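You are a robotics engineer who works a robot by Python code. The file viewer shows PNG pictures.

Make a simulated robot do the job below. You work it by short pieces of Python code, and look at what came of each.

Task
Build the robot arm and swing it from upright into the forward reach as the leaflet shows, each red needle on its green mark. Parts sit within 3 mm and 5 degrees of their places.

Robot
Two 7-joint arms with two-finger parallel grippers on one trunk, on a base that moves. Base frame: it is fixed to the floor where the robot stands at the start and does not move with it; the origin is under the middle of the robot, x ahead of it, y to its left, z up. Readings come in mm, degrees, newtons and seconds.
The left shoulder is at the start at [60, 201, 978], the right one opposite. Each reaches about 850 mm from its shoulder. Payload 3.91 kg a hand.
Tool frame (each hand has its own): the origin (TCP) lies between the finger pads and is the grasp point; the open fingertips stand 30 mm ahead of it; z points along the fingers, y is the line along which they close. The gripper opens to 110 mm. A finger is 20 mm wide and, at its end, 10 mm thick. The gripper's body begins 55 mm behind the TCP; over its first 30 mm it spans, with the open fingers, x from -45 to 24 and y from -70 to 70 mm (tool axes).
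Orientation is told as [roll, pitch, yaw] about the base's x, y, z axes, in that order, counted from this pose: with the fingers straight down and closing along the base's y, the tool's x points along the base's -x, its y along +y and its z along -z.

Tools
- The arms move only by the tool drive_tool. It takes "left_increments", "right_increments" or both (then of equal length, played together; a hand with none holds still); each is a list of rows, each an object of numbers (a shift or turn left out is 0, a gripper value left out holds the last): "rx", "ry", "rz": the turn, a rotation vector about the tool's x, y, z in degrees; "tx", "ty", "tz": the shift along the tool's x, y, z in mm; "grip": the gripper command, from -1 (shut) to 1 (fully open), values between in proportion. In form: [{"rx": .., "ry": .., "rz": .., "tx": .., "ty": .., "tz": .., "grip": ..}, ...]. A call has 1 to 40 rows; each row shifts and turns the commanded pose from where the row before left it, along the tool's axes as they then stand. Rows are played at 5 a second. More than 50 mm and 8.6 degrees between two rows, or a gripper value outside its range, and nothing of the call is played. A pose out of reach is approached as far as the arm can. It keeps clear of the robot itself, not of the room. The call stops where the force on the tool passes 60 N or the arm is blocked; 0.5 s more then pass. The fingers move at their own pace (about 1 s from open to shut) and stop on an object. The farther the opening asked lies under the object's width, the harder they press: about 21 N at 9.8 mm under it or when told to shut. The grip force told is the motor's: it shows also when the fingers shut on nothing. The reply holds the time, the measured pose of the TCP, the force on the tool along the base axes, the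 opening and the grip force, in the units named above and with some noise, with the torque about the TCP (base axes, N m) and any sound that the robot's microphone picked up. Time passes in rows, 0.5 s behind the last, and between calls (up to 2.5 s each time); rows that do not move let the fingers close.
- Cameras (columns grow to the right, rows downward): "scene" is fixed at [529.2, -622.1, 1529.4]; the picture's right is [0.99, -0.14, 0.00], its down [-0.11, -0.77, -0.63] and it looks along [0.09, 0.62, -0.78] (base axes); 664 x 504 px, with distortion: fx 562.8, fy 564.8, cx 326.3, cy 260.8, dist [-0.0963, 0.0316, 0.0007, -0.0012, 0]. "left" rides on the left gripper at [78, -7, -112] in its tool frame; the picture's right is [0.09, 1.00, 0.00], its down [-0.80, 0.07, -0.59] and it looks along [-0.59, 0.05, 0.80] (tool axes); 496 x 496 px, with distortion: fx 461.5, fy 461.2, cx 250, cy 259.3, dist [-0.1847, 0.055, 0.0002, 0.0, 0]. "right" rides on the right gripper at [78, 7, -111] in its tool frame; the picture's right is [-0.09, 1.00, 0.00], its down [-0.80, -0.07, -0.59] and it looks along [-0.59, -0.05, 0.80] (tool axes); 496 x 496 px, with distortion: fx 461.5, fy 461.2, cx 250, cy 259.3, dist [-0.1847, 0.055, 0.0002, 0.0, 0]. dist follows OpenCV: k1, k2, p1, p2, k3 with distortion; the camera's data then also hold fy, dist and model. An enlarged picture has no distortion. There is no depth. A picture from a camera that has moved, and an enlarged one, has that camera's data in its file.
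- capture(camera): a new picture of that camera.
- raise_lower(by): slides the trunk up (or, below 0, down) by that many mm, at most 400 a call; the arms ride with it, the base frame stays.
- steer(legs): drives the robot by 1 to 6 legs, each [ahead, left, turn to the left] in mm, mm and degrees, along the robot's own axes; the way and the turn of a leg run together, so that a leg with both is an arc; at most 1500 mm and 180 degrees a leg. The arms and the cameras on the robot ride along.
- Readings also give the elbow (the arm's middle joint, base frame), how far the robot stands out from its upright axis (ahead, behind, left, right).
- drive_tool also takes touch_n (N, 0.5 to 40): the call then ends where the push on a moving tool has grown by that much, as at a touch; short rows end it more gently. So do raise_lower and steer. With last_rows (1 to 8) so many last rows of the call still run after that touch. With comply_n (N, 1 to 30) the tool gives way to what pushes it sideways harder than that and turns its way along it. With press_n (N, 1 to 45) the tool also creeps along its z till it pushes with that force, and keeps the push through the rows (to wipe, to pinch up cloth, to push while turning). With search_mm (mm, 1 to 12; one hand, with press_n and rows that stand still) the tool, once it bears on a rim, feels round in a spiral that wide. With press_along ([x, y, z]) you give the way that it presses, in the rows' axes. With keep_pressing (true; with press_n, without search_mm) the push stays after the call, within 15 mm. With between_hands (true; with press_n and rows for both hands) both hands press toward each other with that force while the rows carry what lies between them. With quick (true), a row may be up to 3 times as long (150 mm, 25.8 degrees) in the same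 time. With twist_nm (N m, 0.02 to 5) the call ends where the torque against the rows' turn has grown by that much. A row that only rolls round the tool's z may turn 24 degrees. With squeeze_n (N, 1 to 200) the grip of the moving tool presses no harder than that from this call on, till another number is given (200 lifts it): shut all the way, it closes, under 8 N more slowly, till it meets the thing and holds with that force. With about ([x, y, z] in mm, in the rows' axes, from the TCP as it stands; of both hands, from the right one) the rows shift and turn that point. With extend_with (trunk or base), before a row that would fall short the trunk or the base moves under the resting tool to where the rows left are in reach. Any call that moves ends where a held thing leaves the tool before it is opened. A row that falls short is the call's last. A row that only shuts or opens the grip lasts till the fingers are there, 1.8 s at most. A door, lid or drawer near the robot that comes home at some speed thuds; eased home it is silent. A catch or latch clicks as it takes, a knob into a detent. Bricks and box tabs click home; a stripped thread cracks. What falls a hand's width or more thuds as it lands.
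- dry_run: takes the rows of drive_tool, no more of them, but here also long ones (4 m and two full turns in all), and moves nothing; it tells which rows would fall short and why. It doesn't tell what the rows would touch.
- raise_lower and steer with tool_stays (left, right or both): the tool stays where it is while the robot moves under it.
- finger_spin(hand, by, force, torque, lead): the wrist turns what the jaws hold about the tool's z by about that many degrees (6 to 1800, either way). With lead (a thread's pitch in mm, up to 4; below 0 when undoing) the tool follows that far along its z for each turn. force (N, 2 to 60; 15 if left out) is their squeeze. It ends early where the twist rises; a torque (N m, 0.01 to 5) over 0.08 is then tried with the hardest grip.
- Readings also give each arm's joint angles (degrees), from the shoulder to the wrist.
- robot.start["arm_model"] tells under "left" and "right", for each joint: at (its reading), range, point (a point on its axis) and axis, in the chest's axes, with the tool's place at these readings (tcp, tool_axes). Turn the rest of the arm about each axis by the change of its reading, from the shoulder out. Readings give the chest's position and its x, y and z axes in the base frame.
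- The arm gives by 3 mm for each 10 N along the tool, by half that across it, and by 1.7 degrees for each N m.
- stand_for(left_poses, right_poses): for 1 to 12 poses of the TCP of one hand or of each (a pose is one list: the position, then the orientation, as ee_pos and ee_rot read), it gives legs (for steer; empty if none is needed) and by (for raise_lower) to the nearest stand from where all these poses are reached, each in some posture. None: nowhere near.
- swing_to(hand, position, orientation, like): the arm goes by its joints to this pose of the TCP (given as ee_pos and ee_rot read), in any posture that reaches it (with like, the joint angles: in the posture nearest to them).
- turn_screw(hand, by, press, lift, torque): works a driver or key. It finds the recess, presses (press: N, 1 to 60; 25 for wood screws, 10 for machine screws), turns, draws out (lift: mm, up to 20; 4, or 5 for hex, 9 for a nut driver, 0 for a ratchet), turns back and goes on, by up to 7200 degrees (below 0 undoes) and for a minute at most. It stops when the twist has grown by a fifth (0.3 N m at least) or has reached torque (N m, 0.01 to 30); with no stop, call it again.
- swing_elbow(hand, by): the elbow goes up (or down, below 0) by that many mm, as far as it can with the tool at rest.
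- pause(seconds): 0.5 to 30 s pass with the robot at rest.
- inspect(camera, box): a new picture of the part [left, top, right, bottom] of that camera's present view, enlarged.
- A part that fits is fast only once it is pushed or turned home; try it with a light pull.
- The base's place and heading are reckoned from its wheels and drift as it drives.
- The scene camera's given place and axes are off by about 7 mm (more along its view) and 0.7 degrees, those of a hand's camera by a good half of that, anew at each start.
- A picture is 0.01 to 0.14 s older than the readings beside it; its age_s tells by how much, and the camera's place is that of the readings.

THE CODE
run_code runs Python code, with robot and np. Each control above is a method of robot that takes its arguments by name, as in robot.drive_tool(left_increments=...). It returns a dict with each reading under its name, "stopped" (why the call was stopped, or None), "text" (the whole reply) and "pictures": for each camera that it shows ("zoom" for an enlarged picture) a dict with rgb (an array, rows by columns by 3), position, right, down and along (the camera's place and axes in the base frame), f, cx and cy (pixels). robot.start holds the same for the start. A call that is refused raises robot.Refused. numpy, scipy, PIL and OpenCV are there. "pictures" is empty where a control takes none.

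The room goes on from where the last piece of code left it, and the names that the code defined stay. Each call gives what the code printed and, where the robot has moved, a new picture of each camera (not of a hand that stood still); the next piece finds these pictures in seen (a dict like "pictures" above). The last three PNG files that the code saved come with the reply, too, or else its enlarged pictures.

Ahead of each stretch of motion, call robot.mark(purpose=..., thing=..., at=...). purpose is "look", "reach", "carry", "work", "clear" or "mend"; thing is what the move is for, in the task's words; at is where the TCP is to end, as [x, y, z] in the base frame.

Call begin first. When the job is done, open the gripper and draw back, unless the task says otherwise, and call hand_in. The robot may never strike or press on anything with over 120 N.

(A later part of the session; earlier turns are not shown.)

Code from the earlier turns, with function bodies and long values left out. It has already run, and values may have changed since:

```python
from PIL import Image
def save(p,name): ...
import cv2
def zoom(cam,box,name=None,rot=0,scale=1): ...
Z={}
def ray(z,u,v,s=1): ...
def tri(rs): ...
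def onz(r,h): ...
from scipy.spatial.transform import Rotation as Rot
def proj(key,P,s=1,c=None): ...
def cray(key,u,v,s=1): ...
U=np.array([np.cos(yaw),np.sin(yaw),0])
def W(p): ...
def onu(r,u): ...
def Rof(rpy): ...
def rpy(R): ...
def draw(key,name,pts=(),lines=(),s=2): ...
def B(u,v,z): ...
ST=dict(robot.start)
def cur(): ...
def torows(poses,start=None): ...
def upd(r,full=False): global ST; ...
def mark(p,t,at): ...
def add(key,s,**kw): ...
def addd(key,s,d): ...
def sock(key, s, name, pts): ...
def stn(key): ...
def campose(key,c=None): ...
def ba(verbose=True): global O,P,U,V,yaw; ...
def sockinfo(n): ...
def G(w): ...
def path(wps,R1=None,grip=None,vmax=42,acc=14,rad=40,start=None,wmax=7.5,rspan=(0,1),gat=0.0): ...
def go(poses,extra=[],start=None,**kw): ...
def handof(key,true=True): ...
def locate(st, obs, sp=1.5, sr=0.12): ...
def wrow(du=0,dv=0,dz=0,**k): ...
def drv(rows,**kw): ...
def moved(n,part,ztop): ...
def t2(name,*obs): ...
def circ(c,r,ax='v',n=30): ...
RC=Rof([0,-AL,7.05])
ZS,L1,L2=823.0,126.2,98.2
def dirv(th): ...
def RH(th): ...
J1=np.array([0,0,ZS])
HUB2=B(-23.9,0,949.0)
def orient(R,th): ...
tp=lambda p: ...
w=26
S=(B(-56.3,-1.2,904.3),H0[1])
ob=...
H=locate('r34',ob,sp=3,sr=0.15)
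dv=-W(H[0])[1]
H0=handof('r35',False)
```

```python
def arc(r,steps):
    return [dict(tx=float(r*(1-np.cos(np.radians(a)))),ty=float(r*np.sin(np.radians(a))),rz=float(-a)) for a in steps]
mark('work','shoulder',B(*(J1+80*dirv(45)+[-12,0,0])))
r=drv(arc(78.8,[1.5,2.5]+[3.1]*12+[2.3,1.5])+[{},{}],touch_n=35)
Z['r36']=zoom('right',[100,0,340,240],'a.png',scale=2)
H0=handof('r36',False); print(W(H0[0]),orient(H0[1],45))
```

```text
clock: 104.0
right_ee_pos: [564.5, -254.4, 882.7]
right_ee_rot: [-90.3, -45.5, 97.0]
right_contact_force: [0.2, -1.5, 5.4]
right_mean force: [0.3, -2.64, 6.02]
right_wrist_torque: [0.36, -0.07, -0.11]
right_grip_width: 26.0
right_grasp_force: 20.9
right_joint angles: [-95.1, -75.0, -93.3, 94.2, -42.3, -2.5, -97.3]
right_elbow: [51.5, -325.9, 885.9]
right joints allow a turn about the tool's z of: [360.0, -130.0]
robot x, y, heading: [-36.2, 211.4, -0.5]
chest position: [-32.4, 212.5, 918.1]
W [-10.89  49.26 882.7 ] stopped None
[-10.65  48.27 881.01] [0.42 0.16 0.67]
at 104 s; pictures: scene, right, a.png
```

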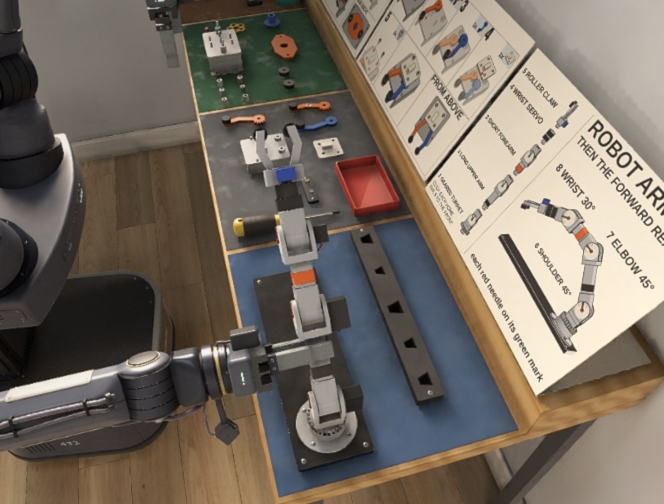

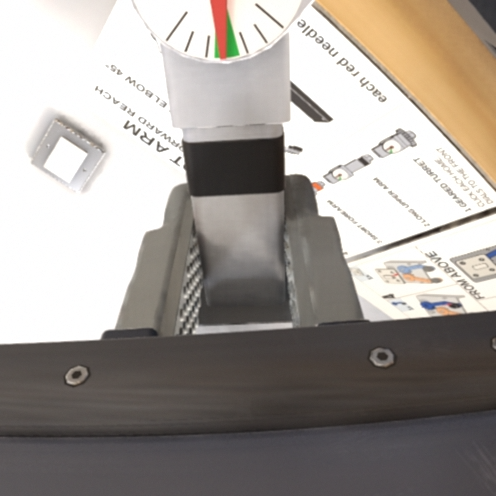

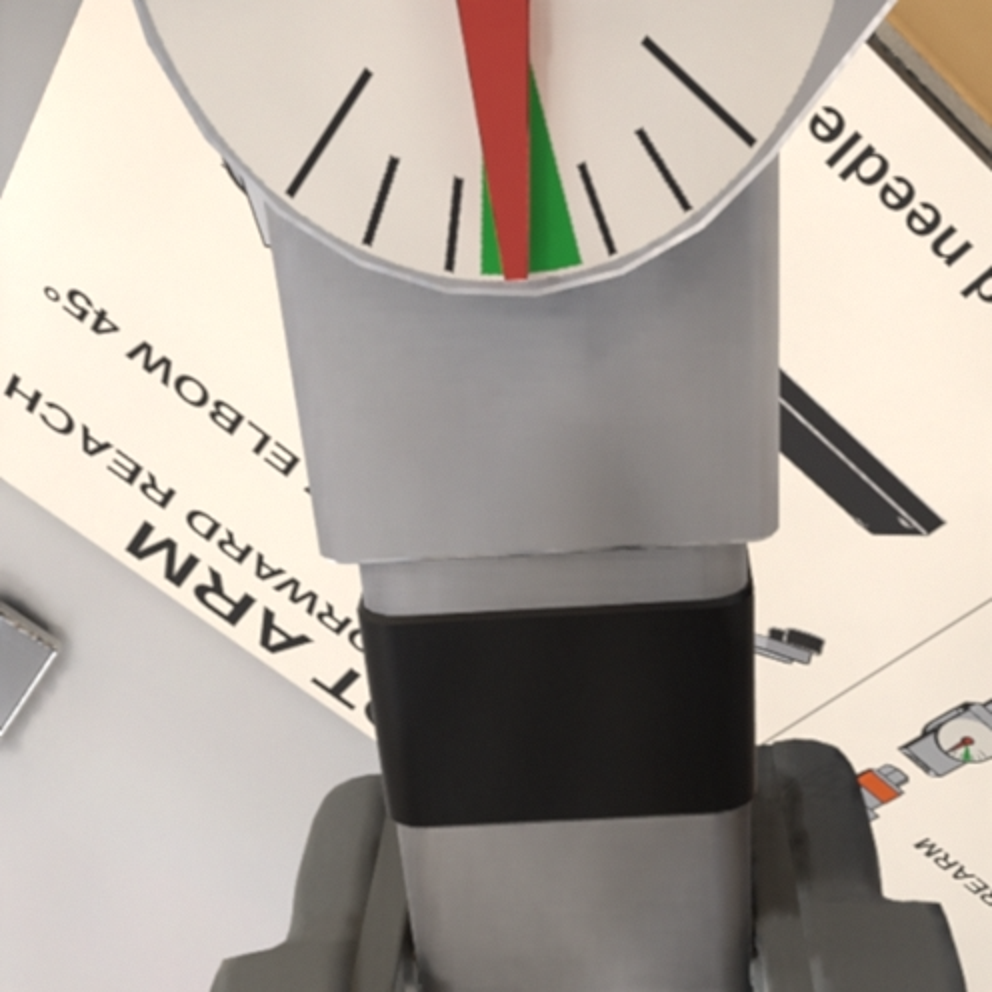

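```python
r=drv([dict(ty=1.6,rz=-0.6),dict(ty=1.5,rz=-0.6),{},{}],touch_n=35)
Z['r37']=zoom('right',[100,0,340,240],'a.png',scale=2)
H0=handof('r37',False); print(W(H0[0]),orient(H0[1],45))
```

```text
clock: 105.0
right_ee_pos: [563.5, -252.9, 880.7]
right_ee_rot: [-90.4, -44.0, 97.1]
right_contact_force: [1.8, -4.1, 6.9]
right_mean force: [1.49, -4.15, 6.93]
right_wrist_torque: [0.1, 0.02, -0.05]
right_grip_width: 25.9
right_grasp_force: 20.8
right_joint angles: [-95.0, -75.2, -93.4, 94.5, -43.2, -2.7, -98.1]
right_elbow: [50.3, -325.3, 886.2]
right joints allow a turn about the tool's z of: [360.0, -130.0]
robot x, y, heading: [-36.2, 211.4, -0.5]
chest position: [-32.2, 212.3, 918.2]
W [-11.7   50.87 880.7 ] stopped None
[-12.02  50.12 880.12] [ 0.32  0.03 -0.86]
at 105 s; pictures: scene, a.png
```

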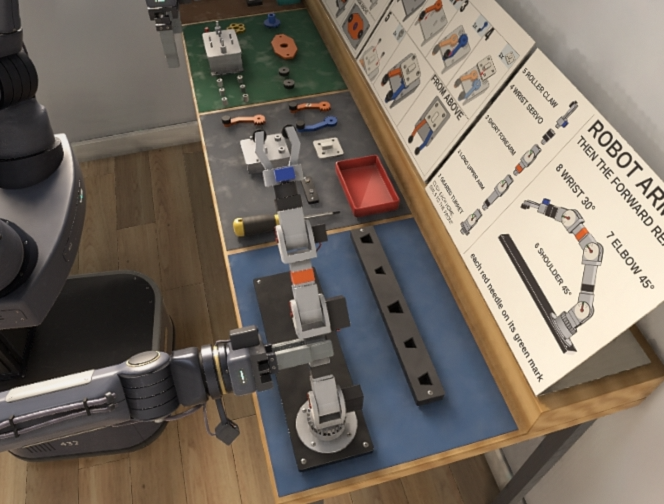

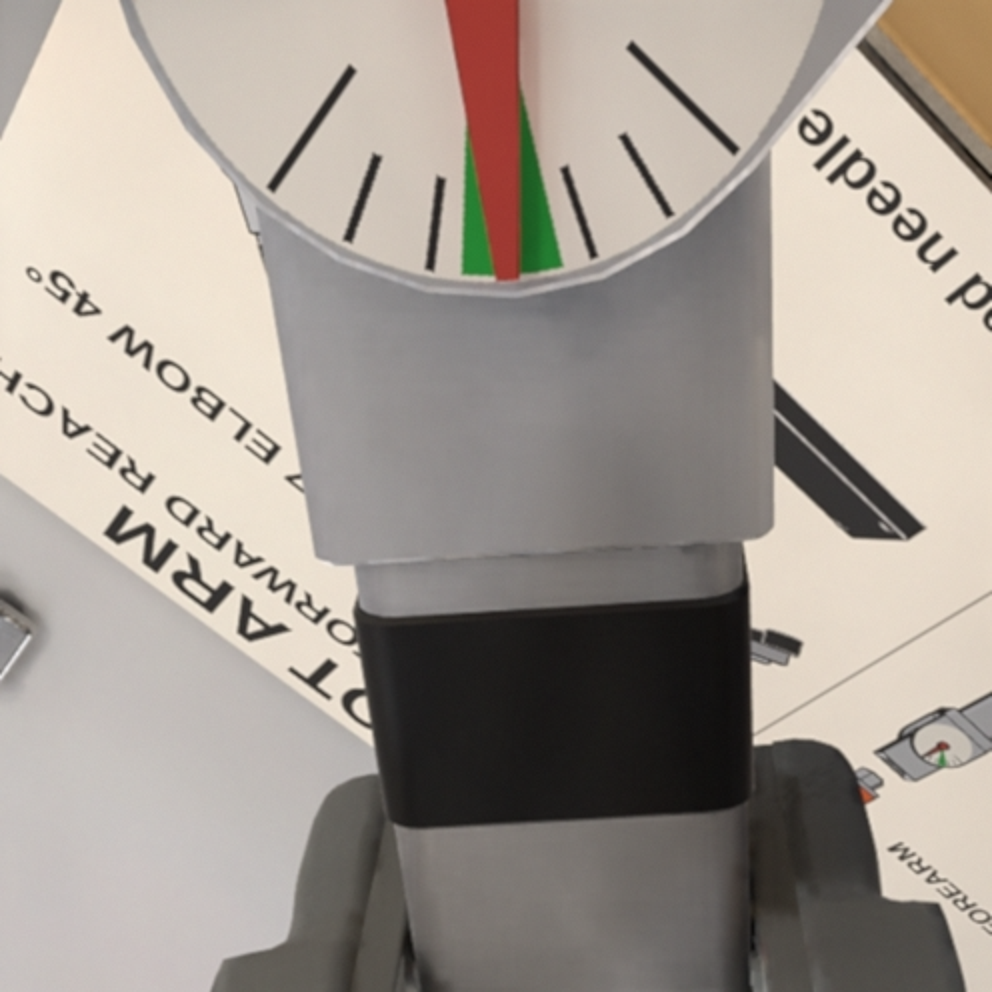

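```python
TH1=44.7; J2=J1+L1*dirv(TH1)
mark('clear','long upper arm',B(*(J1+80*dirv(TH1)+[-64,0,0])))
r=drv([dict(ty=-1.2,grip=G(54)),{},{}])
mark('reach','short forearm',B(*(J2+54*dirv(TH1)+[-12,0,0])))
S=(B(*(J1+80*dirv(TH1)+[-12,0,0])),cur()[1]); print(orient(S[1],TH1))
pp=path([B(*(J1+80*dirv(TH1)+[-68,0,0])),B(*(J2+54*dirv(TH1)+[-68,0,0])),B(*(J2+54*dirv(TH1)+[-12,0,0]))],RH(TH1),rad=22,vmax=24,acc=9,start=S)
print([(W(p[0])-J1).round() for p in pp])
r=go(pp,extra=[{}],start=S)
Z['r38']=zoom('right',[60,0,430,370],'a.png',scale=2)
H0=handof('r38',False); print(W(H0[0]),orient(H0[1],TH1))
```

```text
clock: 105.7
right_ee_pos: [563.3, -249.8, 879.7]
right_ee_rot: [-90.2, -43.9, 97.2]
right_contact_force: [0.5, 0.6, -0.3]
right_mean force: [-0.17, -0.63, -0.1]
right_wrist_torque: [-0.03, 0.01, -0.02]
right_grip_width: 53.8
right_grasp_force: 0.1
right_joint angles: [-95.0, -75.2, -93.6, 94.7, -43.3, -2.7, -98.2]
right_elbow: [50.5, -326.9, 890.0]
right joints allow a turn about the tool's z of: [360.0, -130.0]
robot x, y, heading: [-36.2, 211.5, -0.5]
chest position: [-32.1, 212.5, 918.1]
W [-11.52  53.97 879.7 ] stopped None
[ 0.09 -0.11 -1.4 ]
[array([-16.,  56.,  57.]), array([-29.,  56.,  57.]), array([-51.,  56.,  57.]), array([-67.,  67.,  67.]), array([-68.,  83.,  84.]), array([-68., 100., 101.]), array([-67., 116., 118.]), array([-51., 127., 128.]), array([-29., 127., 128.]), array([-16., 127., 128.]), array([-12., 127., 128.])]
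clock: 108.3
right_ee_pos: [552.2, -181.8, 950.4]
right_ee_rot: [-89.8, -45.3, 96.9]
right_contact_force: [-0.9, 0.3, -0.6]
right_wrist_torque: [-0.01, 0.01, 0.01]
right_grip_width: 53.8
right_grasp_force: 0.1
right_joint angles: [-98.3, -53.6, -100.4, 106.4, -26.1, -17.5, -93.3]
right_elbow: [62.5, -311.1, 1014.7]
right joints allow a turn about the tool's z of: [360.0, -130.0]
robot x, y, heading: [-36.2, 211.4, -0.5]
chest position: [-32.0, 212.5, 918.1]
W [-14.19 122.82 950.4 ] aim [-12.   126.75 951.09]
[-12.85 122.73 948.74] [-0.13  0.12  0.06]
at 108 s; pictures: scene, right, a.png
```

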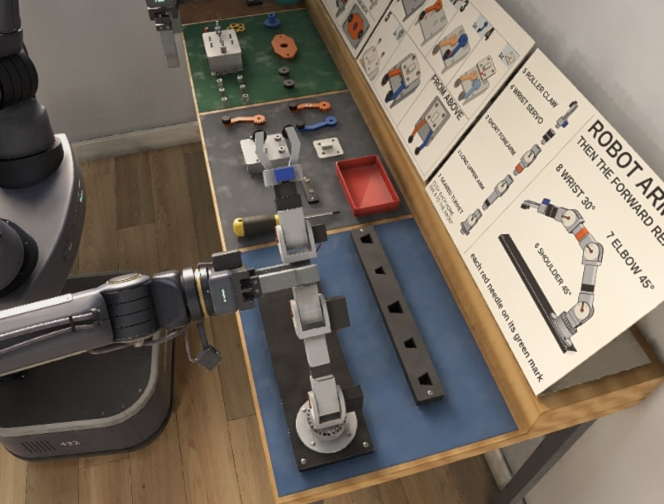

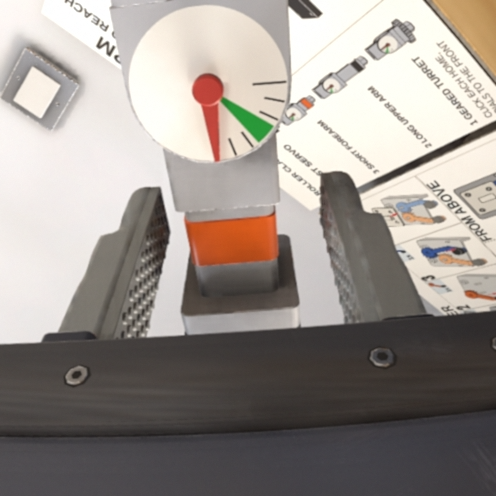

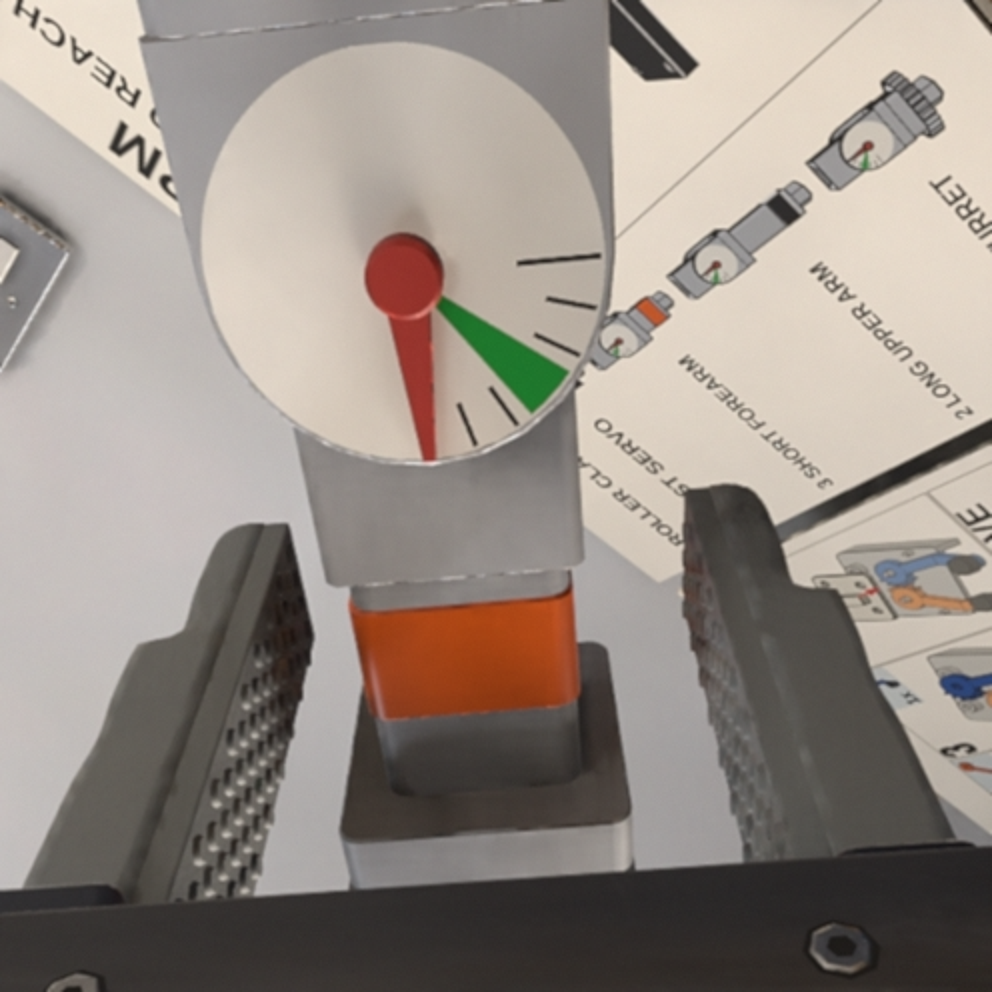

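```python
def intool(key,u,v,tz,s=2):
    T,Rt=handof(key); o,d=cray(key,u,v,s); o=Rt.T@(o-T); d=Rt.T@d; return o+d*(tz-o[2])/d[2]
for ut in (-13,-16):
    a,b=intool('r38',140,41,-21.3-ut),intool('r38',608,-4,-21.3-ut); c,d=intool('r38',328,585,-14-ut),intool('r38',585,564,-14-ut); e,f=intool('r38',340,832,-19.5-ut),intool('r38',632,812,-19.5-ut)
    print(ut,'hub',intool('r38',403,276,-23.8-ut),'cheek',(a+b)/2,np.linalg.norm(a-b),'tongue',(c+d)/2,np.linalg.norm(c-d),'bridge',(e+f)/2,np.linalg.norm(e-f))
yb=((c+d)[1]+(e+f)[1])/4; print(yb)
r=drv([dict(ty=float(np.clip(yb,-5,5))),dict(grip=-1),{},{},{},{}])
Z['r39']=zoom('right',[60,0,430,370],'a.png',scale=2)
H0=handof('r39',False); print(W(H0[0]),orient(H0[1],TH1))
```

```text
-13 hub [ 51.66  -2.34 -10.8 ] cheek [70.51 -2.23 -8.3 ] 36.80274938564666 tongue [16.4  -2.21 -1.  ] 28.855731170878546 bridge [-15.93  -2.14  -6.5 ] 36.560399209595495
-16 hub [50.85 -2.67 -7.8 ] cheek [70.27 -2.55 -5.3 ] 37.87923190896877 tongue [14.69 -2.51  2.  ] 29.643680550442006 bridge [-18.66  -2.45  -3.5 ] 37.611348775487116
-2.481390659667823
clock: 110.2
right_ee_pos: [552.0, -182.1, 952.8]
right_ee_rot: [-89.7, -45.3, 96.7]
right_contact_force: [-0.5, 1.0, 0.4]
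right_mean force: [-0.11, 0.24, 0.52]
right_wrist_torque: [-0.05, -0.01, 0.01]
right_grip_width: 26.3
right_grasp_force: 21.2
right_joint angles: [-98.1, -53.4, -100.2, 106.1, -26.1, -17.0, -93.1]
right_elbow: [58.8, -309.4, 1015.5]
right joints allow a turn about the tool's z of: [360.0, -130.0]
robot x, y, heading: [-36.2, 211.4, -0.5]
chest position: [-32.0, 212.5, 918.1]
W [-14.42 122.55 952.8 ] stopped None
[-12.01 122.22 951.77] [-0.21  0.19  0.08]
at 110 s; pictures: scene, right, a.png
```

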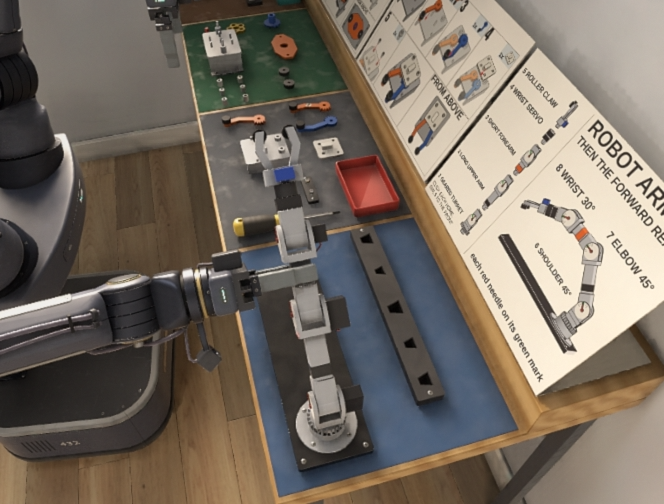

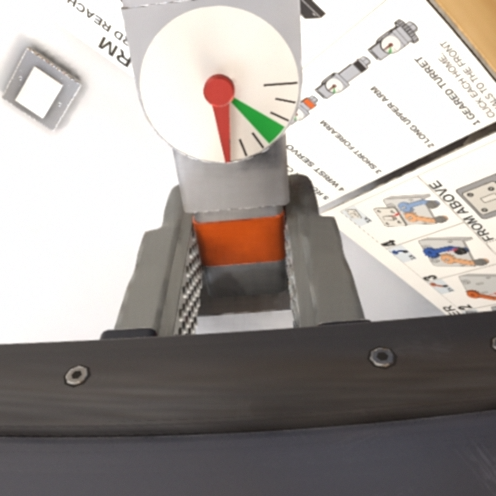

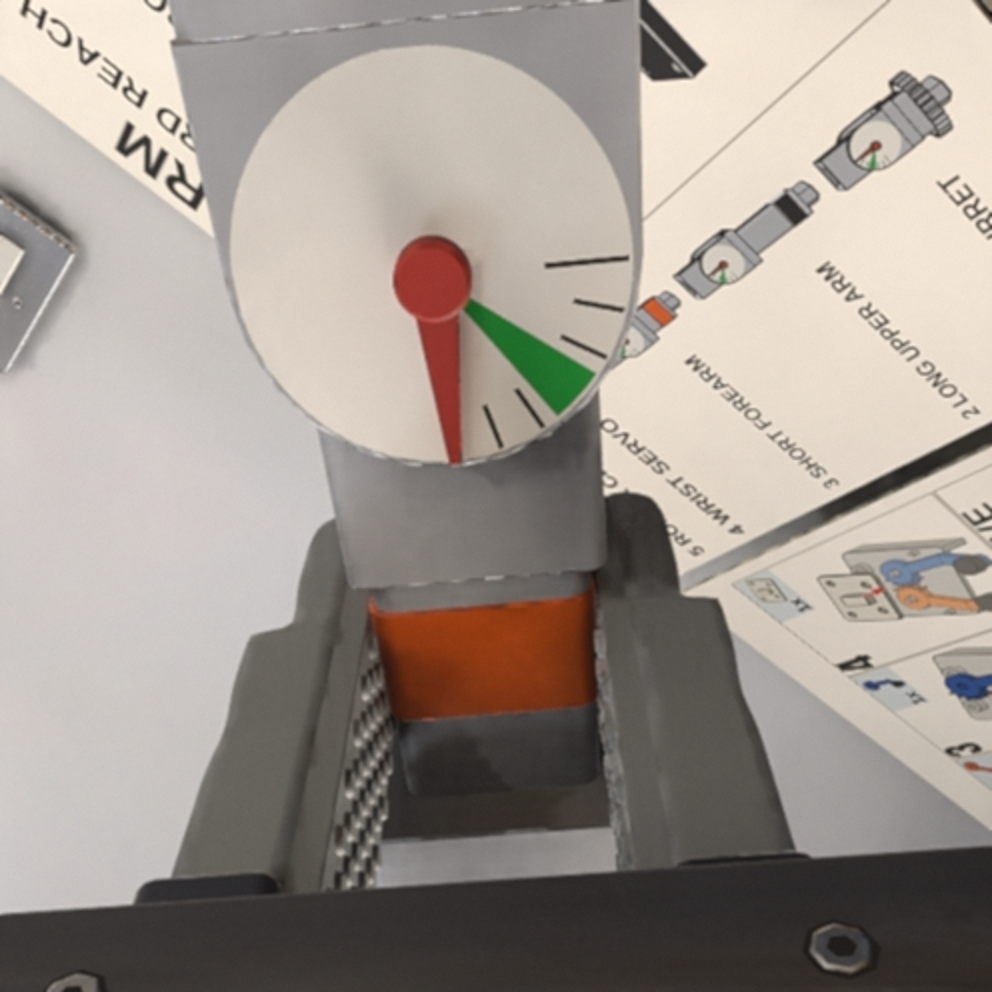

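```python
mark('work','elbow',B(*(J2+51*dirv(90)+[-14,0,0])))
Z['s39']=zoom('scene',[260,270,380,400])
r=drv(arc(51,[2,3]+[4]*9+[2.7,1.6])+[{},{}],touch_n=30)
Z['r40']=zoom('right',[100,0,340,240],'a.png',scale=2)
Z['s40']=zoom('scene',[260,270,380,400])
Image.fromarray(np.hstack([Z['s39']['rgb'][:,130:560],Z['s40']['rgb'][:,130:560]]).astype('uint8')).resize((1290,756),Image.BICUBIC).save('b.png')
H0=handof('r40',False); print(W(H0[0]),orient(H0[1],90))
```

```text
clock: 113.4
right_ee_pos: [552.0, -167.7, 915.2]
right_ee_rot: [-90.1, 0.0, 97.0]
right_contact_force: [-5.3, 2.5, 0.9]
right_mean force: [-4.36, 2.39, -0.32]
right_wrist_torque: [0.17, -0.13, -0.04]
right_grip_width: 26.4
right_grasp_force: 21.6
right_joint angles: [-104.7, -47.2, -116.2, 108.5, -42.1, -29.3, -117.0]
right_elbow: [82.2, -292.1, 1051.8]
right joints allow a turn about the tool's z of: [360.0, -80.0]
robot x, y, heading: [-36.2, 211.4, -0.5]
chest position: [-32.5, 212.8, 918.1]
W [-12.66 136.84 915.2 ] stopped None
[-12.37 136.28 916.44] [-0.01  0.07  0.19]
at 113 s; pictures: scene, right, a.png, b.png
```

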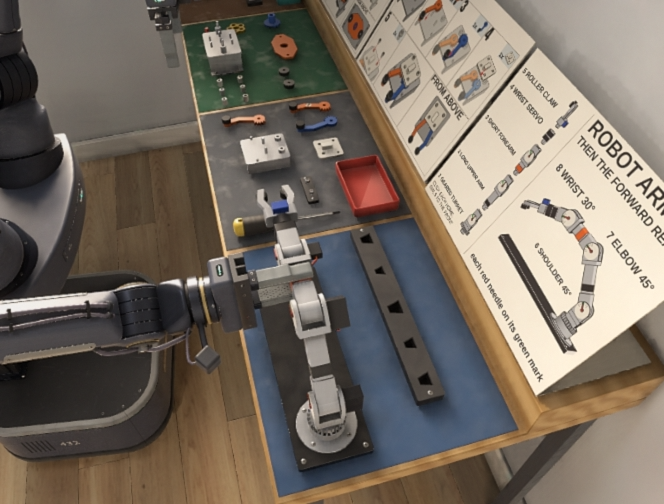

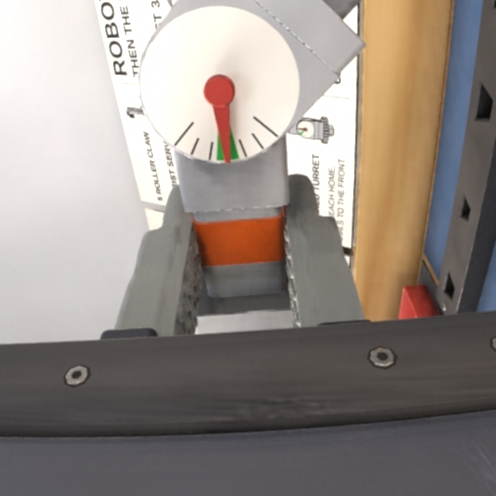

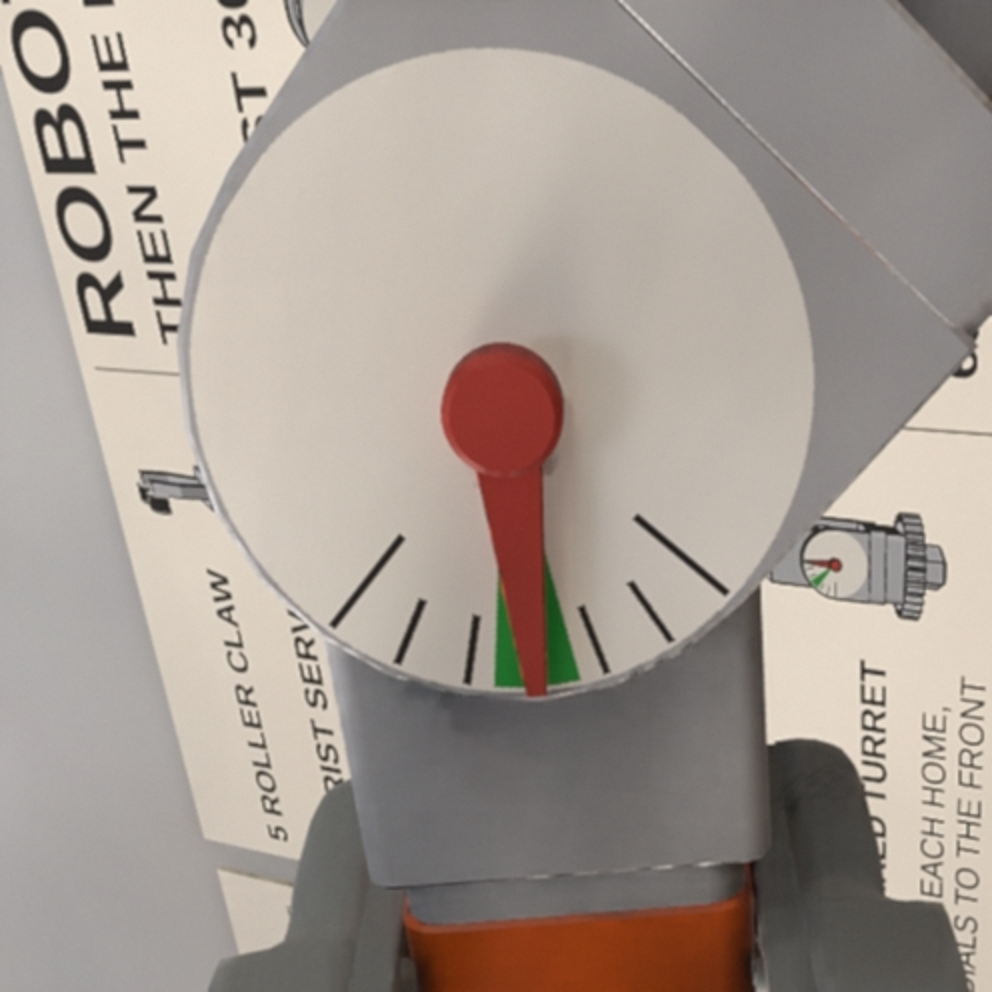

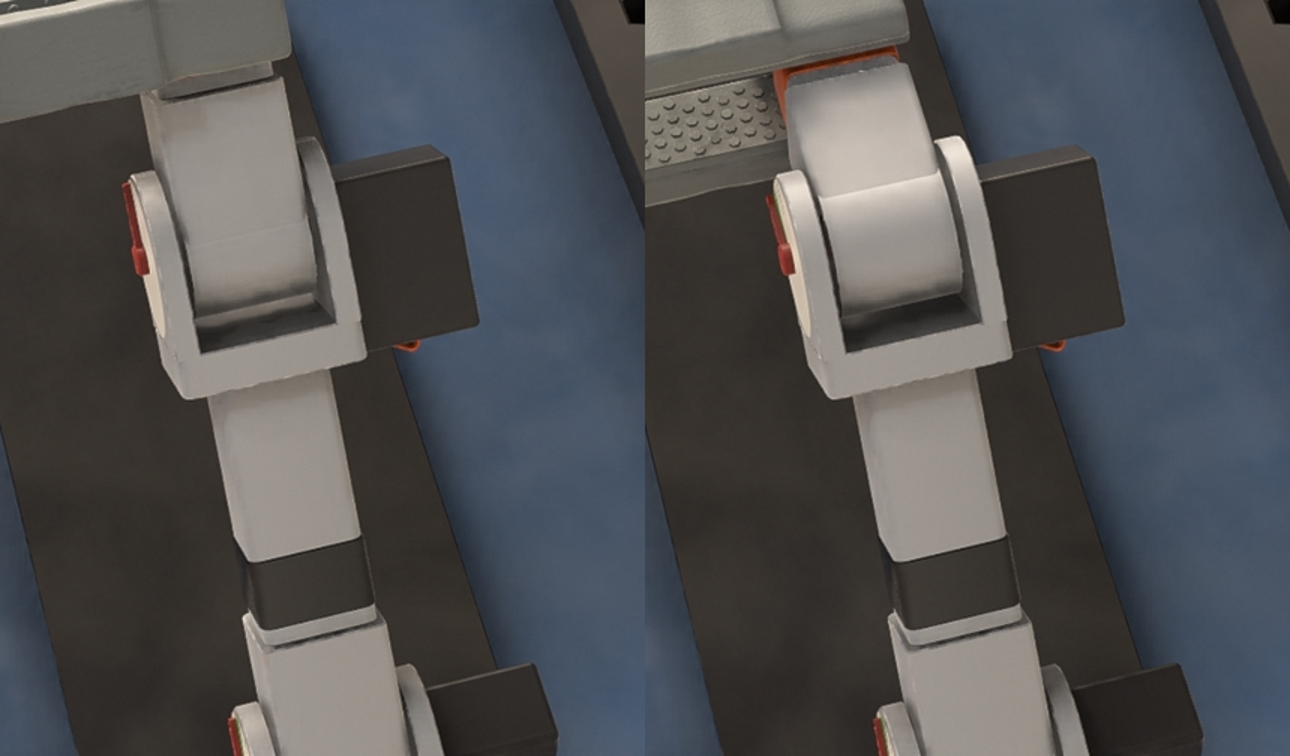

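```python
TH2=89.8; J3=J2+L2*dirv(TH2)
S=(B(*(J2+51*dirv(TH2)+[-14,0,0])),cur()[1])
pp=path([B(*(J2+51*dirv(TH2)+[-68,0,0])),B(*(J3+55*dirv(TH2)+[-68,0,0])),B(*(J3+55*dirv(TH2)+[-14,0,0]))],RH(TH2),rad=22,vmax=24,acc=9,start=S)
t=robot.dry_run(right_increments=torows(pp,S)+arc(54,[5]*7)+[dict(tz=-120)])['text']; print(t)
if 'every' in t:
    mark('clear','short forearm',B(*(J2+51*dirv(TH2)+[-68,0,0])))
    r=drv([dict(grip=G(54)),{},{}])
    mark('reach','wrist servo',pp[-1][0])
    r=go(pp,extra=[{}],start=S)
    Z['r41']=zoom('right',[60,0,430,370],'a.png',scale=2)
    H0=handof('r41',False); print(W(H0[0]),orient(H0[1],TH2))
    Z['s41']=zoom('scene',[235,170,375,345])
```

```text
every row is in reach
clock: 115.0
right_ee_pos: [551.3, -169.0, 915.5]
right_ee_rot: [-90.1, 0.0, 97.0]
right_contact_force: [0.3, -0.2, 0.3]
right_mean force: [-0.15, 0.15, 0.32]
right_wrist_torque: [0.01, -0.02, 0.01]
right_grip_width: 54.5
right_grasp_force: 0.1
right_joint angles: [-104.5, -47.2, -116.1, 108.6, -42.3, -29.3, -116.9]
right_elbow: [84.6, -295.7, 1054.0]
right joints allow a turn about the tool's z of: [360.0, -80.0]
robot x, y, heading: [-36.2, 211.4, -0.5]
chest position: [-32.0, 212.6, 918.1]
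W [-13.51 135.64 915.5 ] stopped None
clock: 117.6
right_ee_pos: [540.2, -64.4, 914.7]
right_ee_rot: [-90.0, 0.0, 97.0]
right_contact_force: [0.3, -0.3, -0.2]
right_wrist_torque: [-0.01, 0.02, 0.01]
right_grip_width: 54.5
right_grasp_force: 0.0
right_joint angles: [-117.1, -45.5, -120.0, 120.1, -19.7, -44.5, -135.8]
right_elbow: [132.2, -273.0, 1066.4]
right joints allow a turn about the tool's z of: [360.0, -50.0]
robot x, y, heading: [-36.2, 211.4, -0.5]
chest position: [-31.9, 212.8, 917.9]
W [-11.69 240.81 914.7 ] aim [-14.   241.97 913.24]
[-11.3  238.76 914.34] [ 0.05  0.   -0.1 ]
at 118 s; pictures: scene, right, a.png
```

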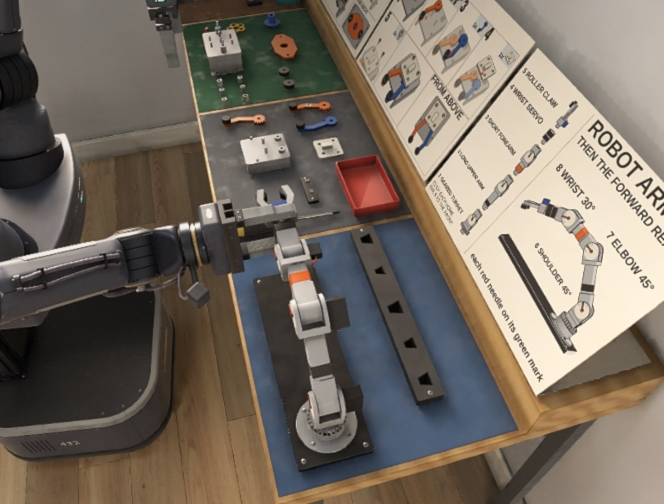

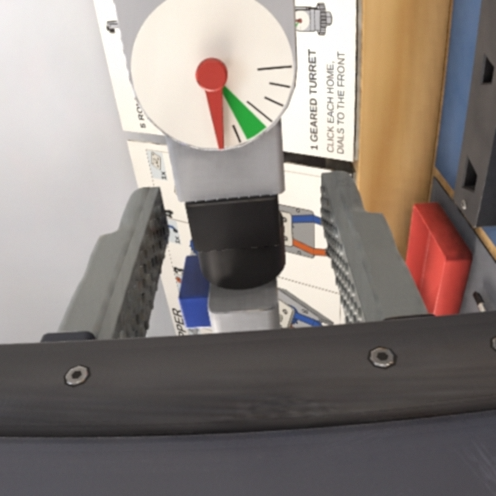

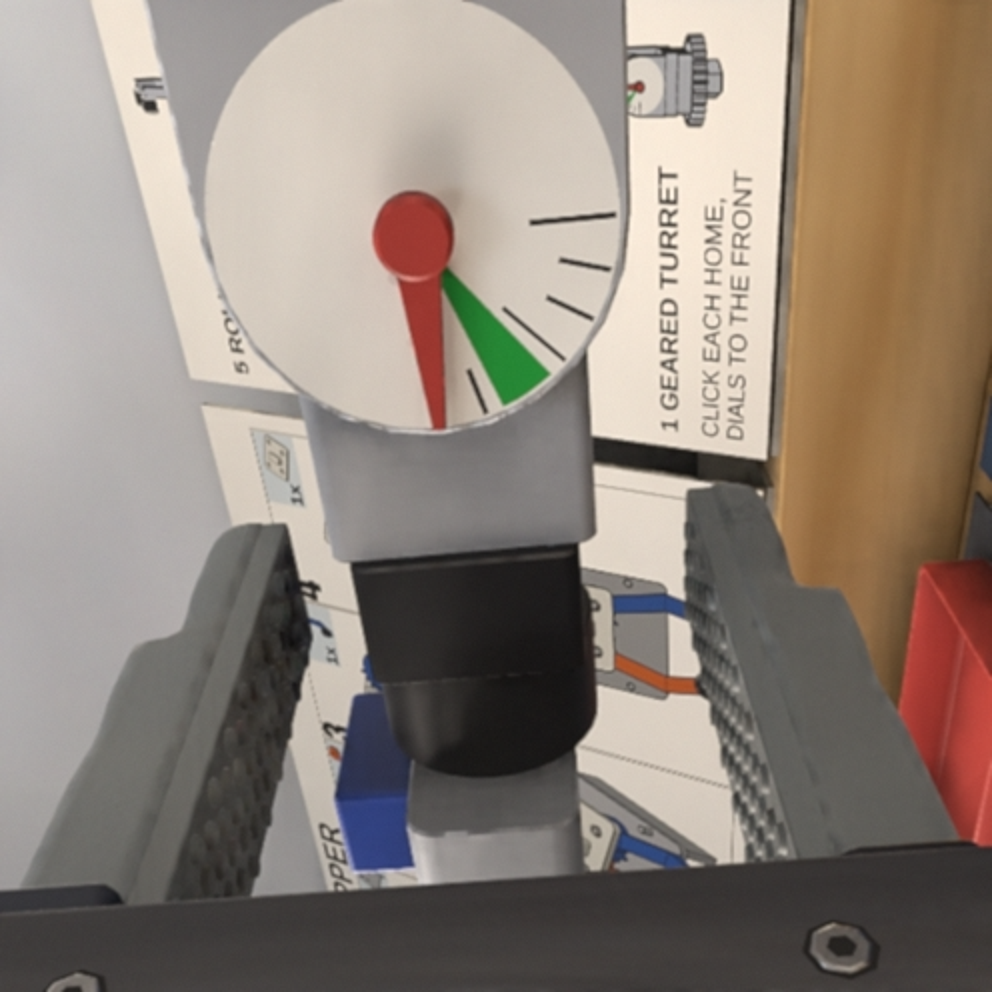

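```python
ut=-14.5
hub=intool('r41',413,236,-23.8-ut); c,d=intool('r41',334,561,-14-ut),intool('r41',596,539,-14-ut); e,f=intool('r41',408,832,-23-ut),intool('r41',580,820,-23-ut)
print(hub,(c+d)/2,np.linalg.norm(c-d),(e+f)/2,np.linalg.norm(e-f))
yb=((c+d)[1]+(e+f)[1])/4; sh=max(0,float(hub[0]-54))
r=drv([dict(ty=float(np.clip(yb,-5,5)),tx=sh),dict(grip=-1),{},{},{},{}])
Z['r42']=zoom('right',[60,0,430,370],'a.png',scale=1.5)
if 25<ST['right_grip_width']<30 and np.linalg.norm(ST['right_mean force'])<8:
    rr=float(hub[0]-sh)
    mark('work','wrist',B(*(J3+rr*dirv(120)+[-14,0,0])))
    r=drv(arc(rr,[2,3]+[4.2]*5+[2.7,1.5])+[{},{}],touch_n=25)
    Z['r43']=zoom('right',[100,0,340,240],'b.png',scale=2)
    H0=handof('r43',False); print(W(H0[0]),orient(H0[1],120))
```

```text
[54.48 -1.18 -9.3 ] [18.57 -1.06  0.5 ] 29.380364063224786 [-14.87  -0.96  -8.5 ] 21.181001003622246
clock: 119.3
right_ee_pos: [539.5, -66.0, 916.6]
right_ee_rot: [-89.9, -0.1, 97.0]
right_contact_force: [0.4, 1.1, -0.5]
right_mean force: [0.3, 0.76, -0.41]
right_wrist_torque: [-0.03, 0.0, 0.01]
right_grip_width: 27.9
right_grasp_force: 20.8
right_joint angles: [-116.9, -45.1, -119.8, 120.1, -19.5, -44.1, -135.6]
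right_elbow: [128.8, -273.9, 1071.2]
right joints allow a turn about the tool's z of: [360.0, -50.0]
robot x, y, heading: [-36.2, 211.4, -0.5]
chest position: [-31.0, 212.4, 918.8]
W [-12.58 239.31 916.6 ] stopped None
clock: 121.7
right_ee_pos: [540.0, -72.8, 889.1]
right_ee_rot: [-89.8, 29.9, 97.1]
right_contact_force: [-0.6, 0.3, -0.4]
right_mean force: [-0.49, -0.28, -0.28]
right_wrist_torque: [0.06, 0.0, -0.05]
right_grip_width: 27.9
right_grasp_force: 20.8
right_joint angles: [-121.0, -45.0, -129.4, 119.2, -26.6, -48.0, -158.1]
right_elbow: [144.6, -265.4, 1073.7]
right joints allow a turn about the tool's z of: [360.0, -20.0]
robot x, y, heading: [-36.3, 211.4, -0.5]
chest position: [-31.2, 210.9, 919.0]
W [-12.92 232.5  889.1 ] stopped None
[-12.49 229.45 887.54] [-0.22  0.03 -0.  ]
at 122 s; pictures: scene, right, a.png, b.png
```

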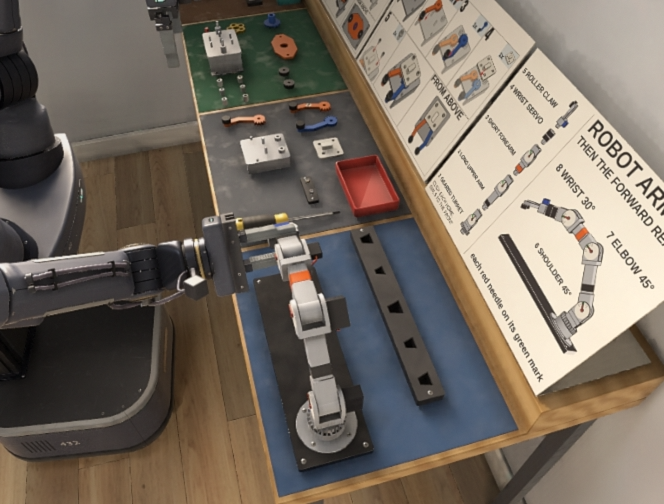

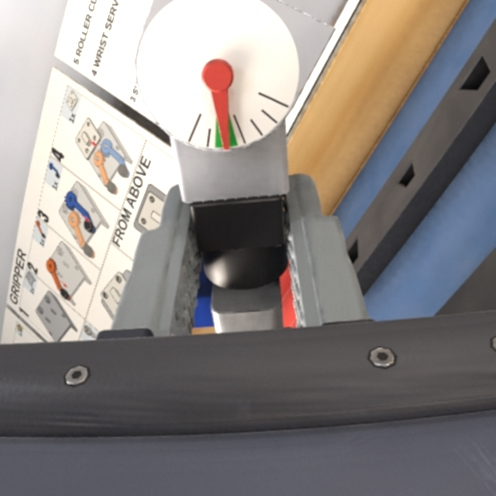

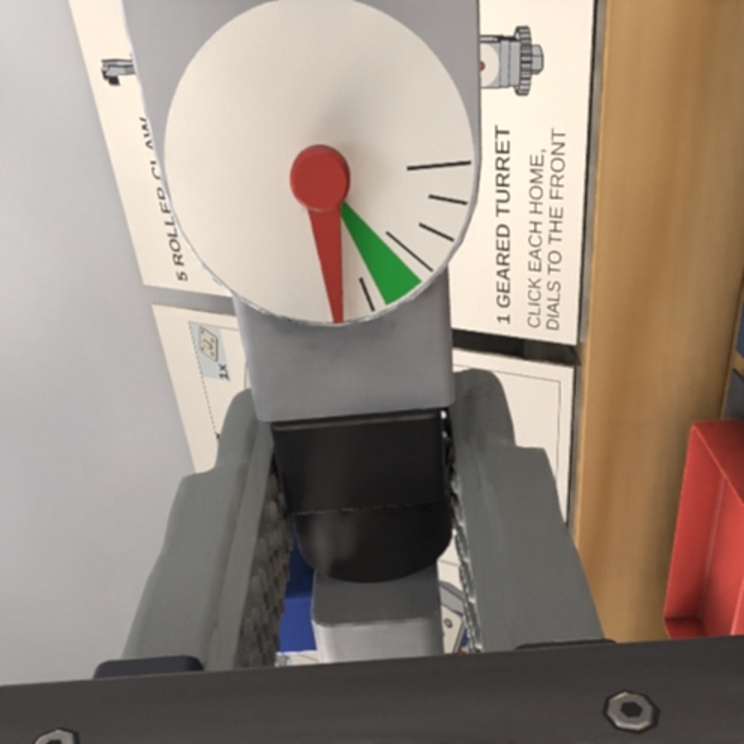

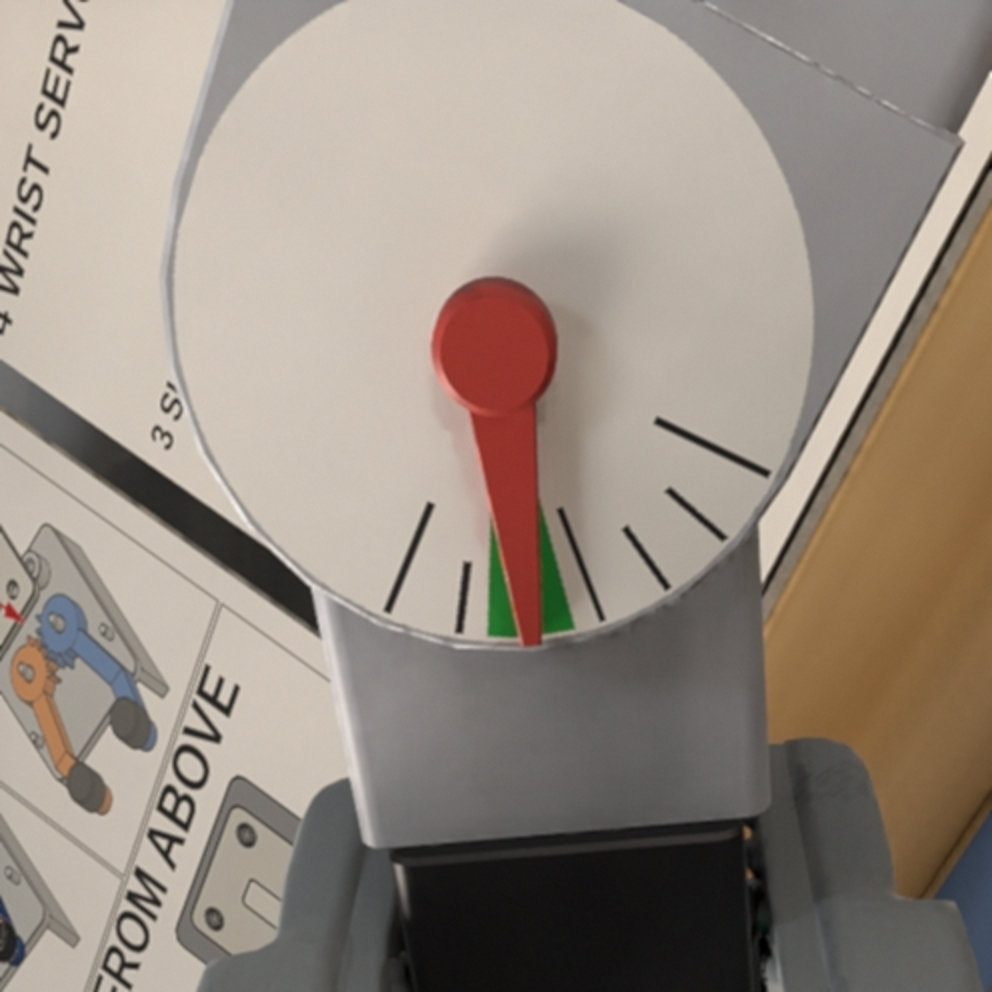

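```python
T,Rr=cur()
for RF,PF in [(Rot.from_euler('z',-30,degrees=True).as_matrix()@RH(90),B(-210,115,880)),(RC,B(-210,115,965))]:
    pp=path([T-U*95,PF],RF,1.0,rad=35,rspan=(0.33,1),gat=0.4,vmax=36,acc=10)
    t=robot.dry_run(right_increments=torows(pp))['text']; print(t)
    if 'every' in t:
        mark('clear','robot arm',PF)
        r=drv([dict(grip=G(58)),{},{}]+torows(pp))
        Z['r44']=zoom('right',[0,0,496,400],'a.png',scale=2.2,rot=-90)
        break
```

```text
every row is in reach
clock: 125.7
right_ee_pos: [361.2, -215.4, 881.9]
right_ee_rot: [-90.0, 0.1, 67.3]
right_contact_force: [-0.1, 0.2, 0.2]
right_wrist_torque: [0.01, 0.03, -0.02]
right_grip_width: 110.1
right_grasp_force: 0.0
right_joint angles: [-81.7, -38.2, -118.5, 142.6, -24.1, -69.3, -132.4]
right_elbow: [-5.9, -272.7, 1095.7]
right joints allow a turn about the tool's z of: [360.0, -50.0]
robot x, y, heading: [-36.2, 211.4, -0.5]
chest position: [-31.7, 210.9, 918.5]
W [-207.87  112.92  881.9 ] stopped None
at 126 s; pictures: scene, right, a.png
```

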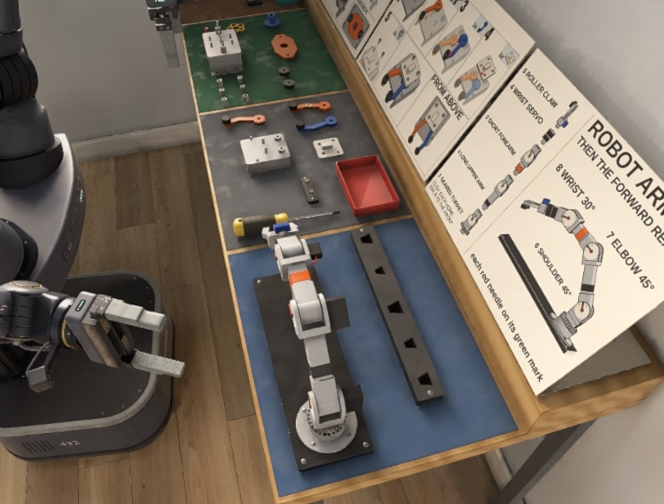

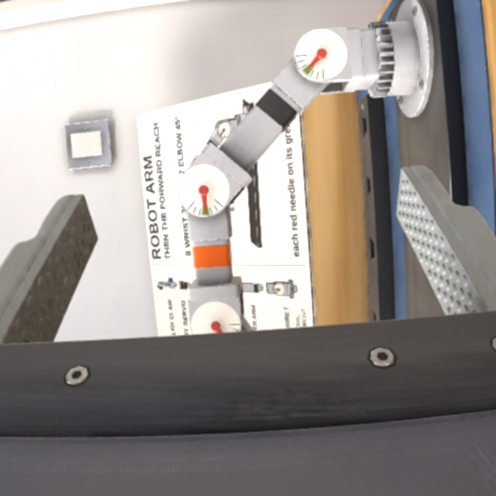

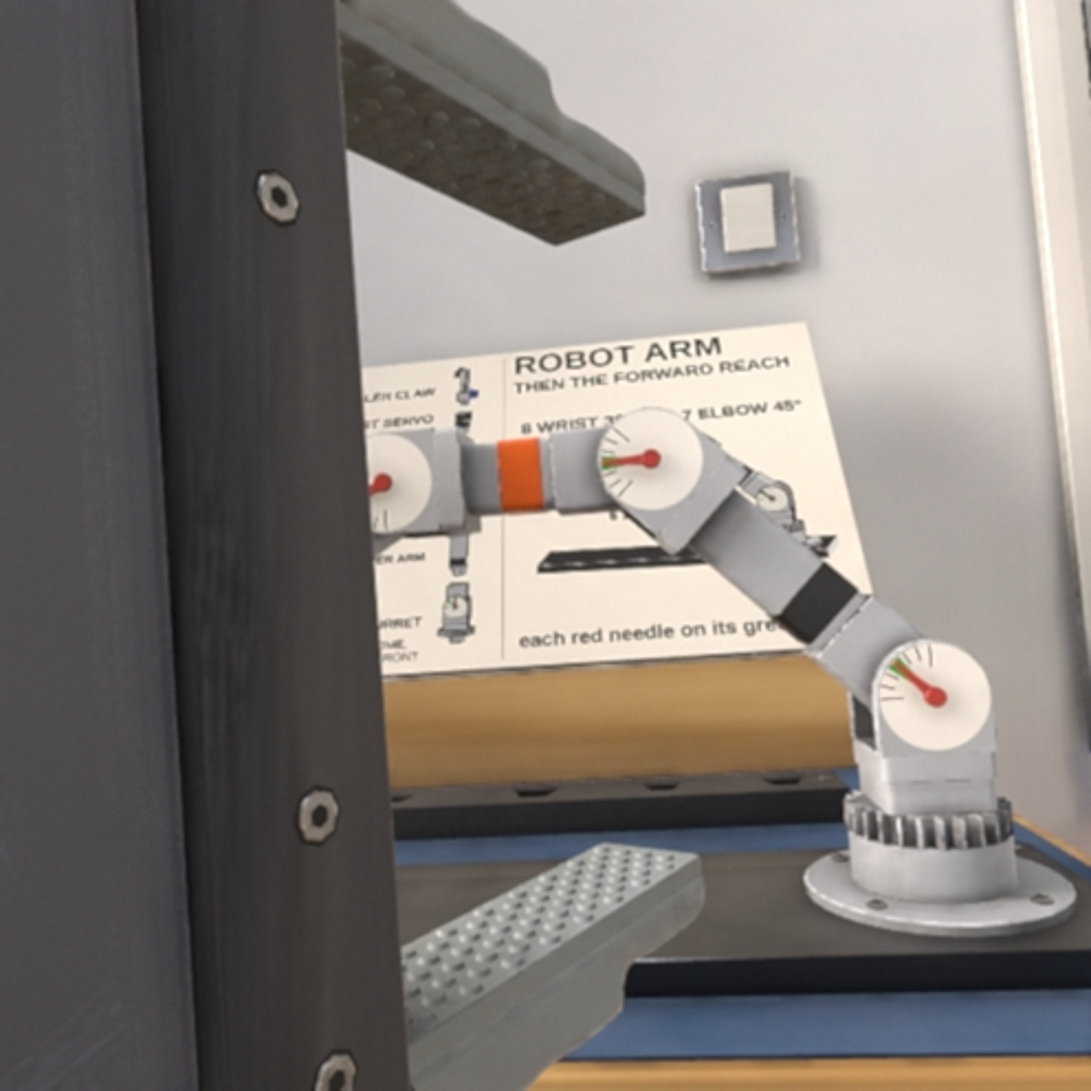

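```python
Z['s44']=zoom('scene',[235,200,345,285])
robot.pause(seconds=2)
Z['s45']=zoom('scene',[235,200,345,285])
g=lambda k: cv2.cvtColor(np.asarray(Z[k]['rgb']).astype('uint8'),cv2.COLOR_RGB2GRAY).astype('float32')[130:400,170:470]
print('shift px',cv2.phaseCorrelate(g('s44'),g('s45')))
Z['r45_1']=zoom('right',[278,12,364,98]); Z['r45_2']=zoom('right',[162,147,248,233]); Z['r45_3']=zoom('right',[174,270,260,356])
Image.fromarray(np.hstack([Z['r45_%d'%i]['rgb'] for i in (1,2,3)]).astype('uint8')).save('a.png')
def onlink(th,u,v,r): 
    return B(*(J3+r*dirv(th)+v*dirv(th+90)+[u,0,0]))
L=[[onlink(120,u,-21.6,69.3+h) for u,h in [(-12,2.6),(12,2.6),(12,16.7),(-12,16.7),(-12,2.6)]]]
draw('s45','b.png',lines=L,pts=[onlink(th,-12,-21.6,71.9) for th in (115,125)]+[B(*(J3+[-23.8,0,0]))],s=1.8)
```

```text
shift px ((0.004051844244827407, -0.010713368924029965), 0.9855100361388407)
at 128 s; pictures: scene, a.png, b.png
```

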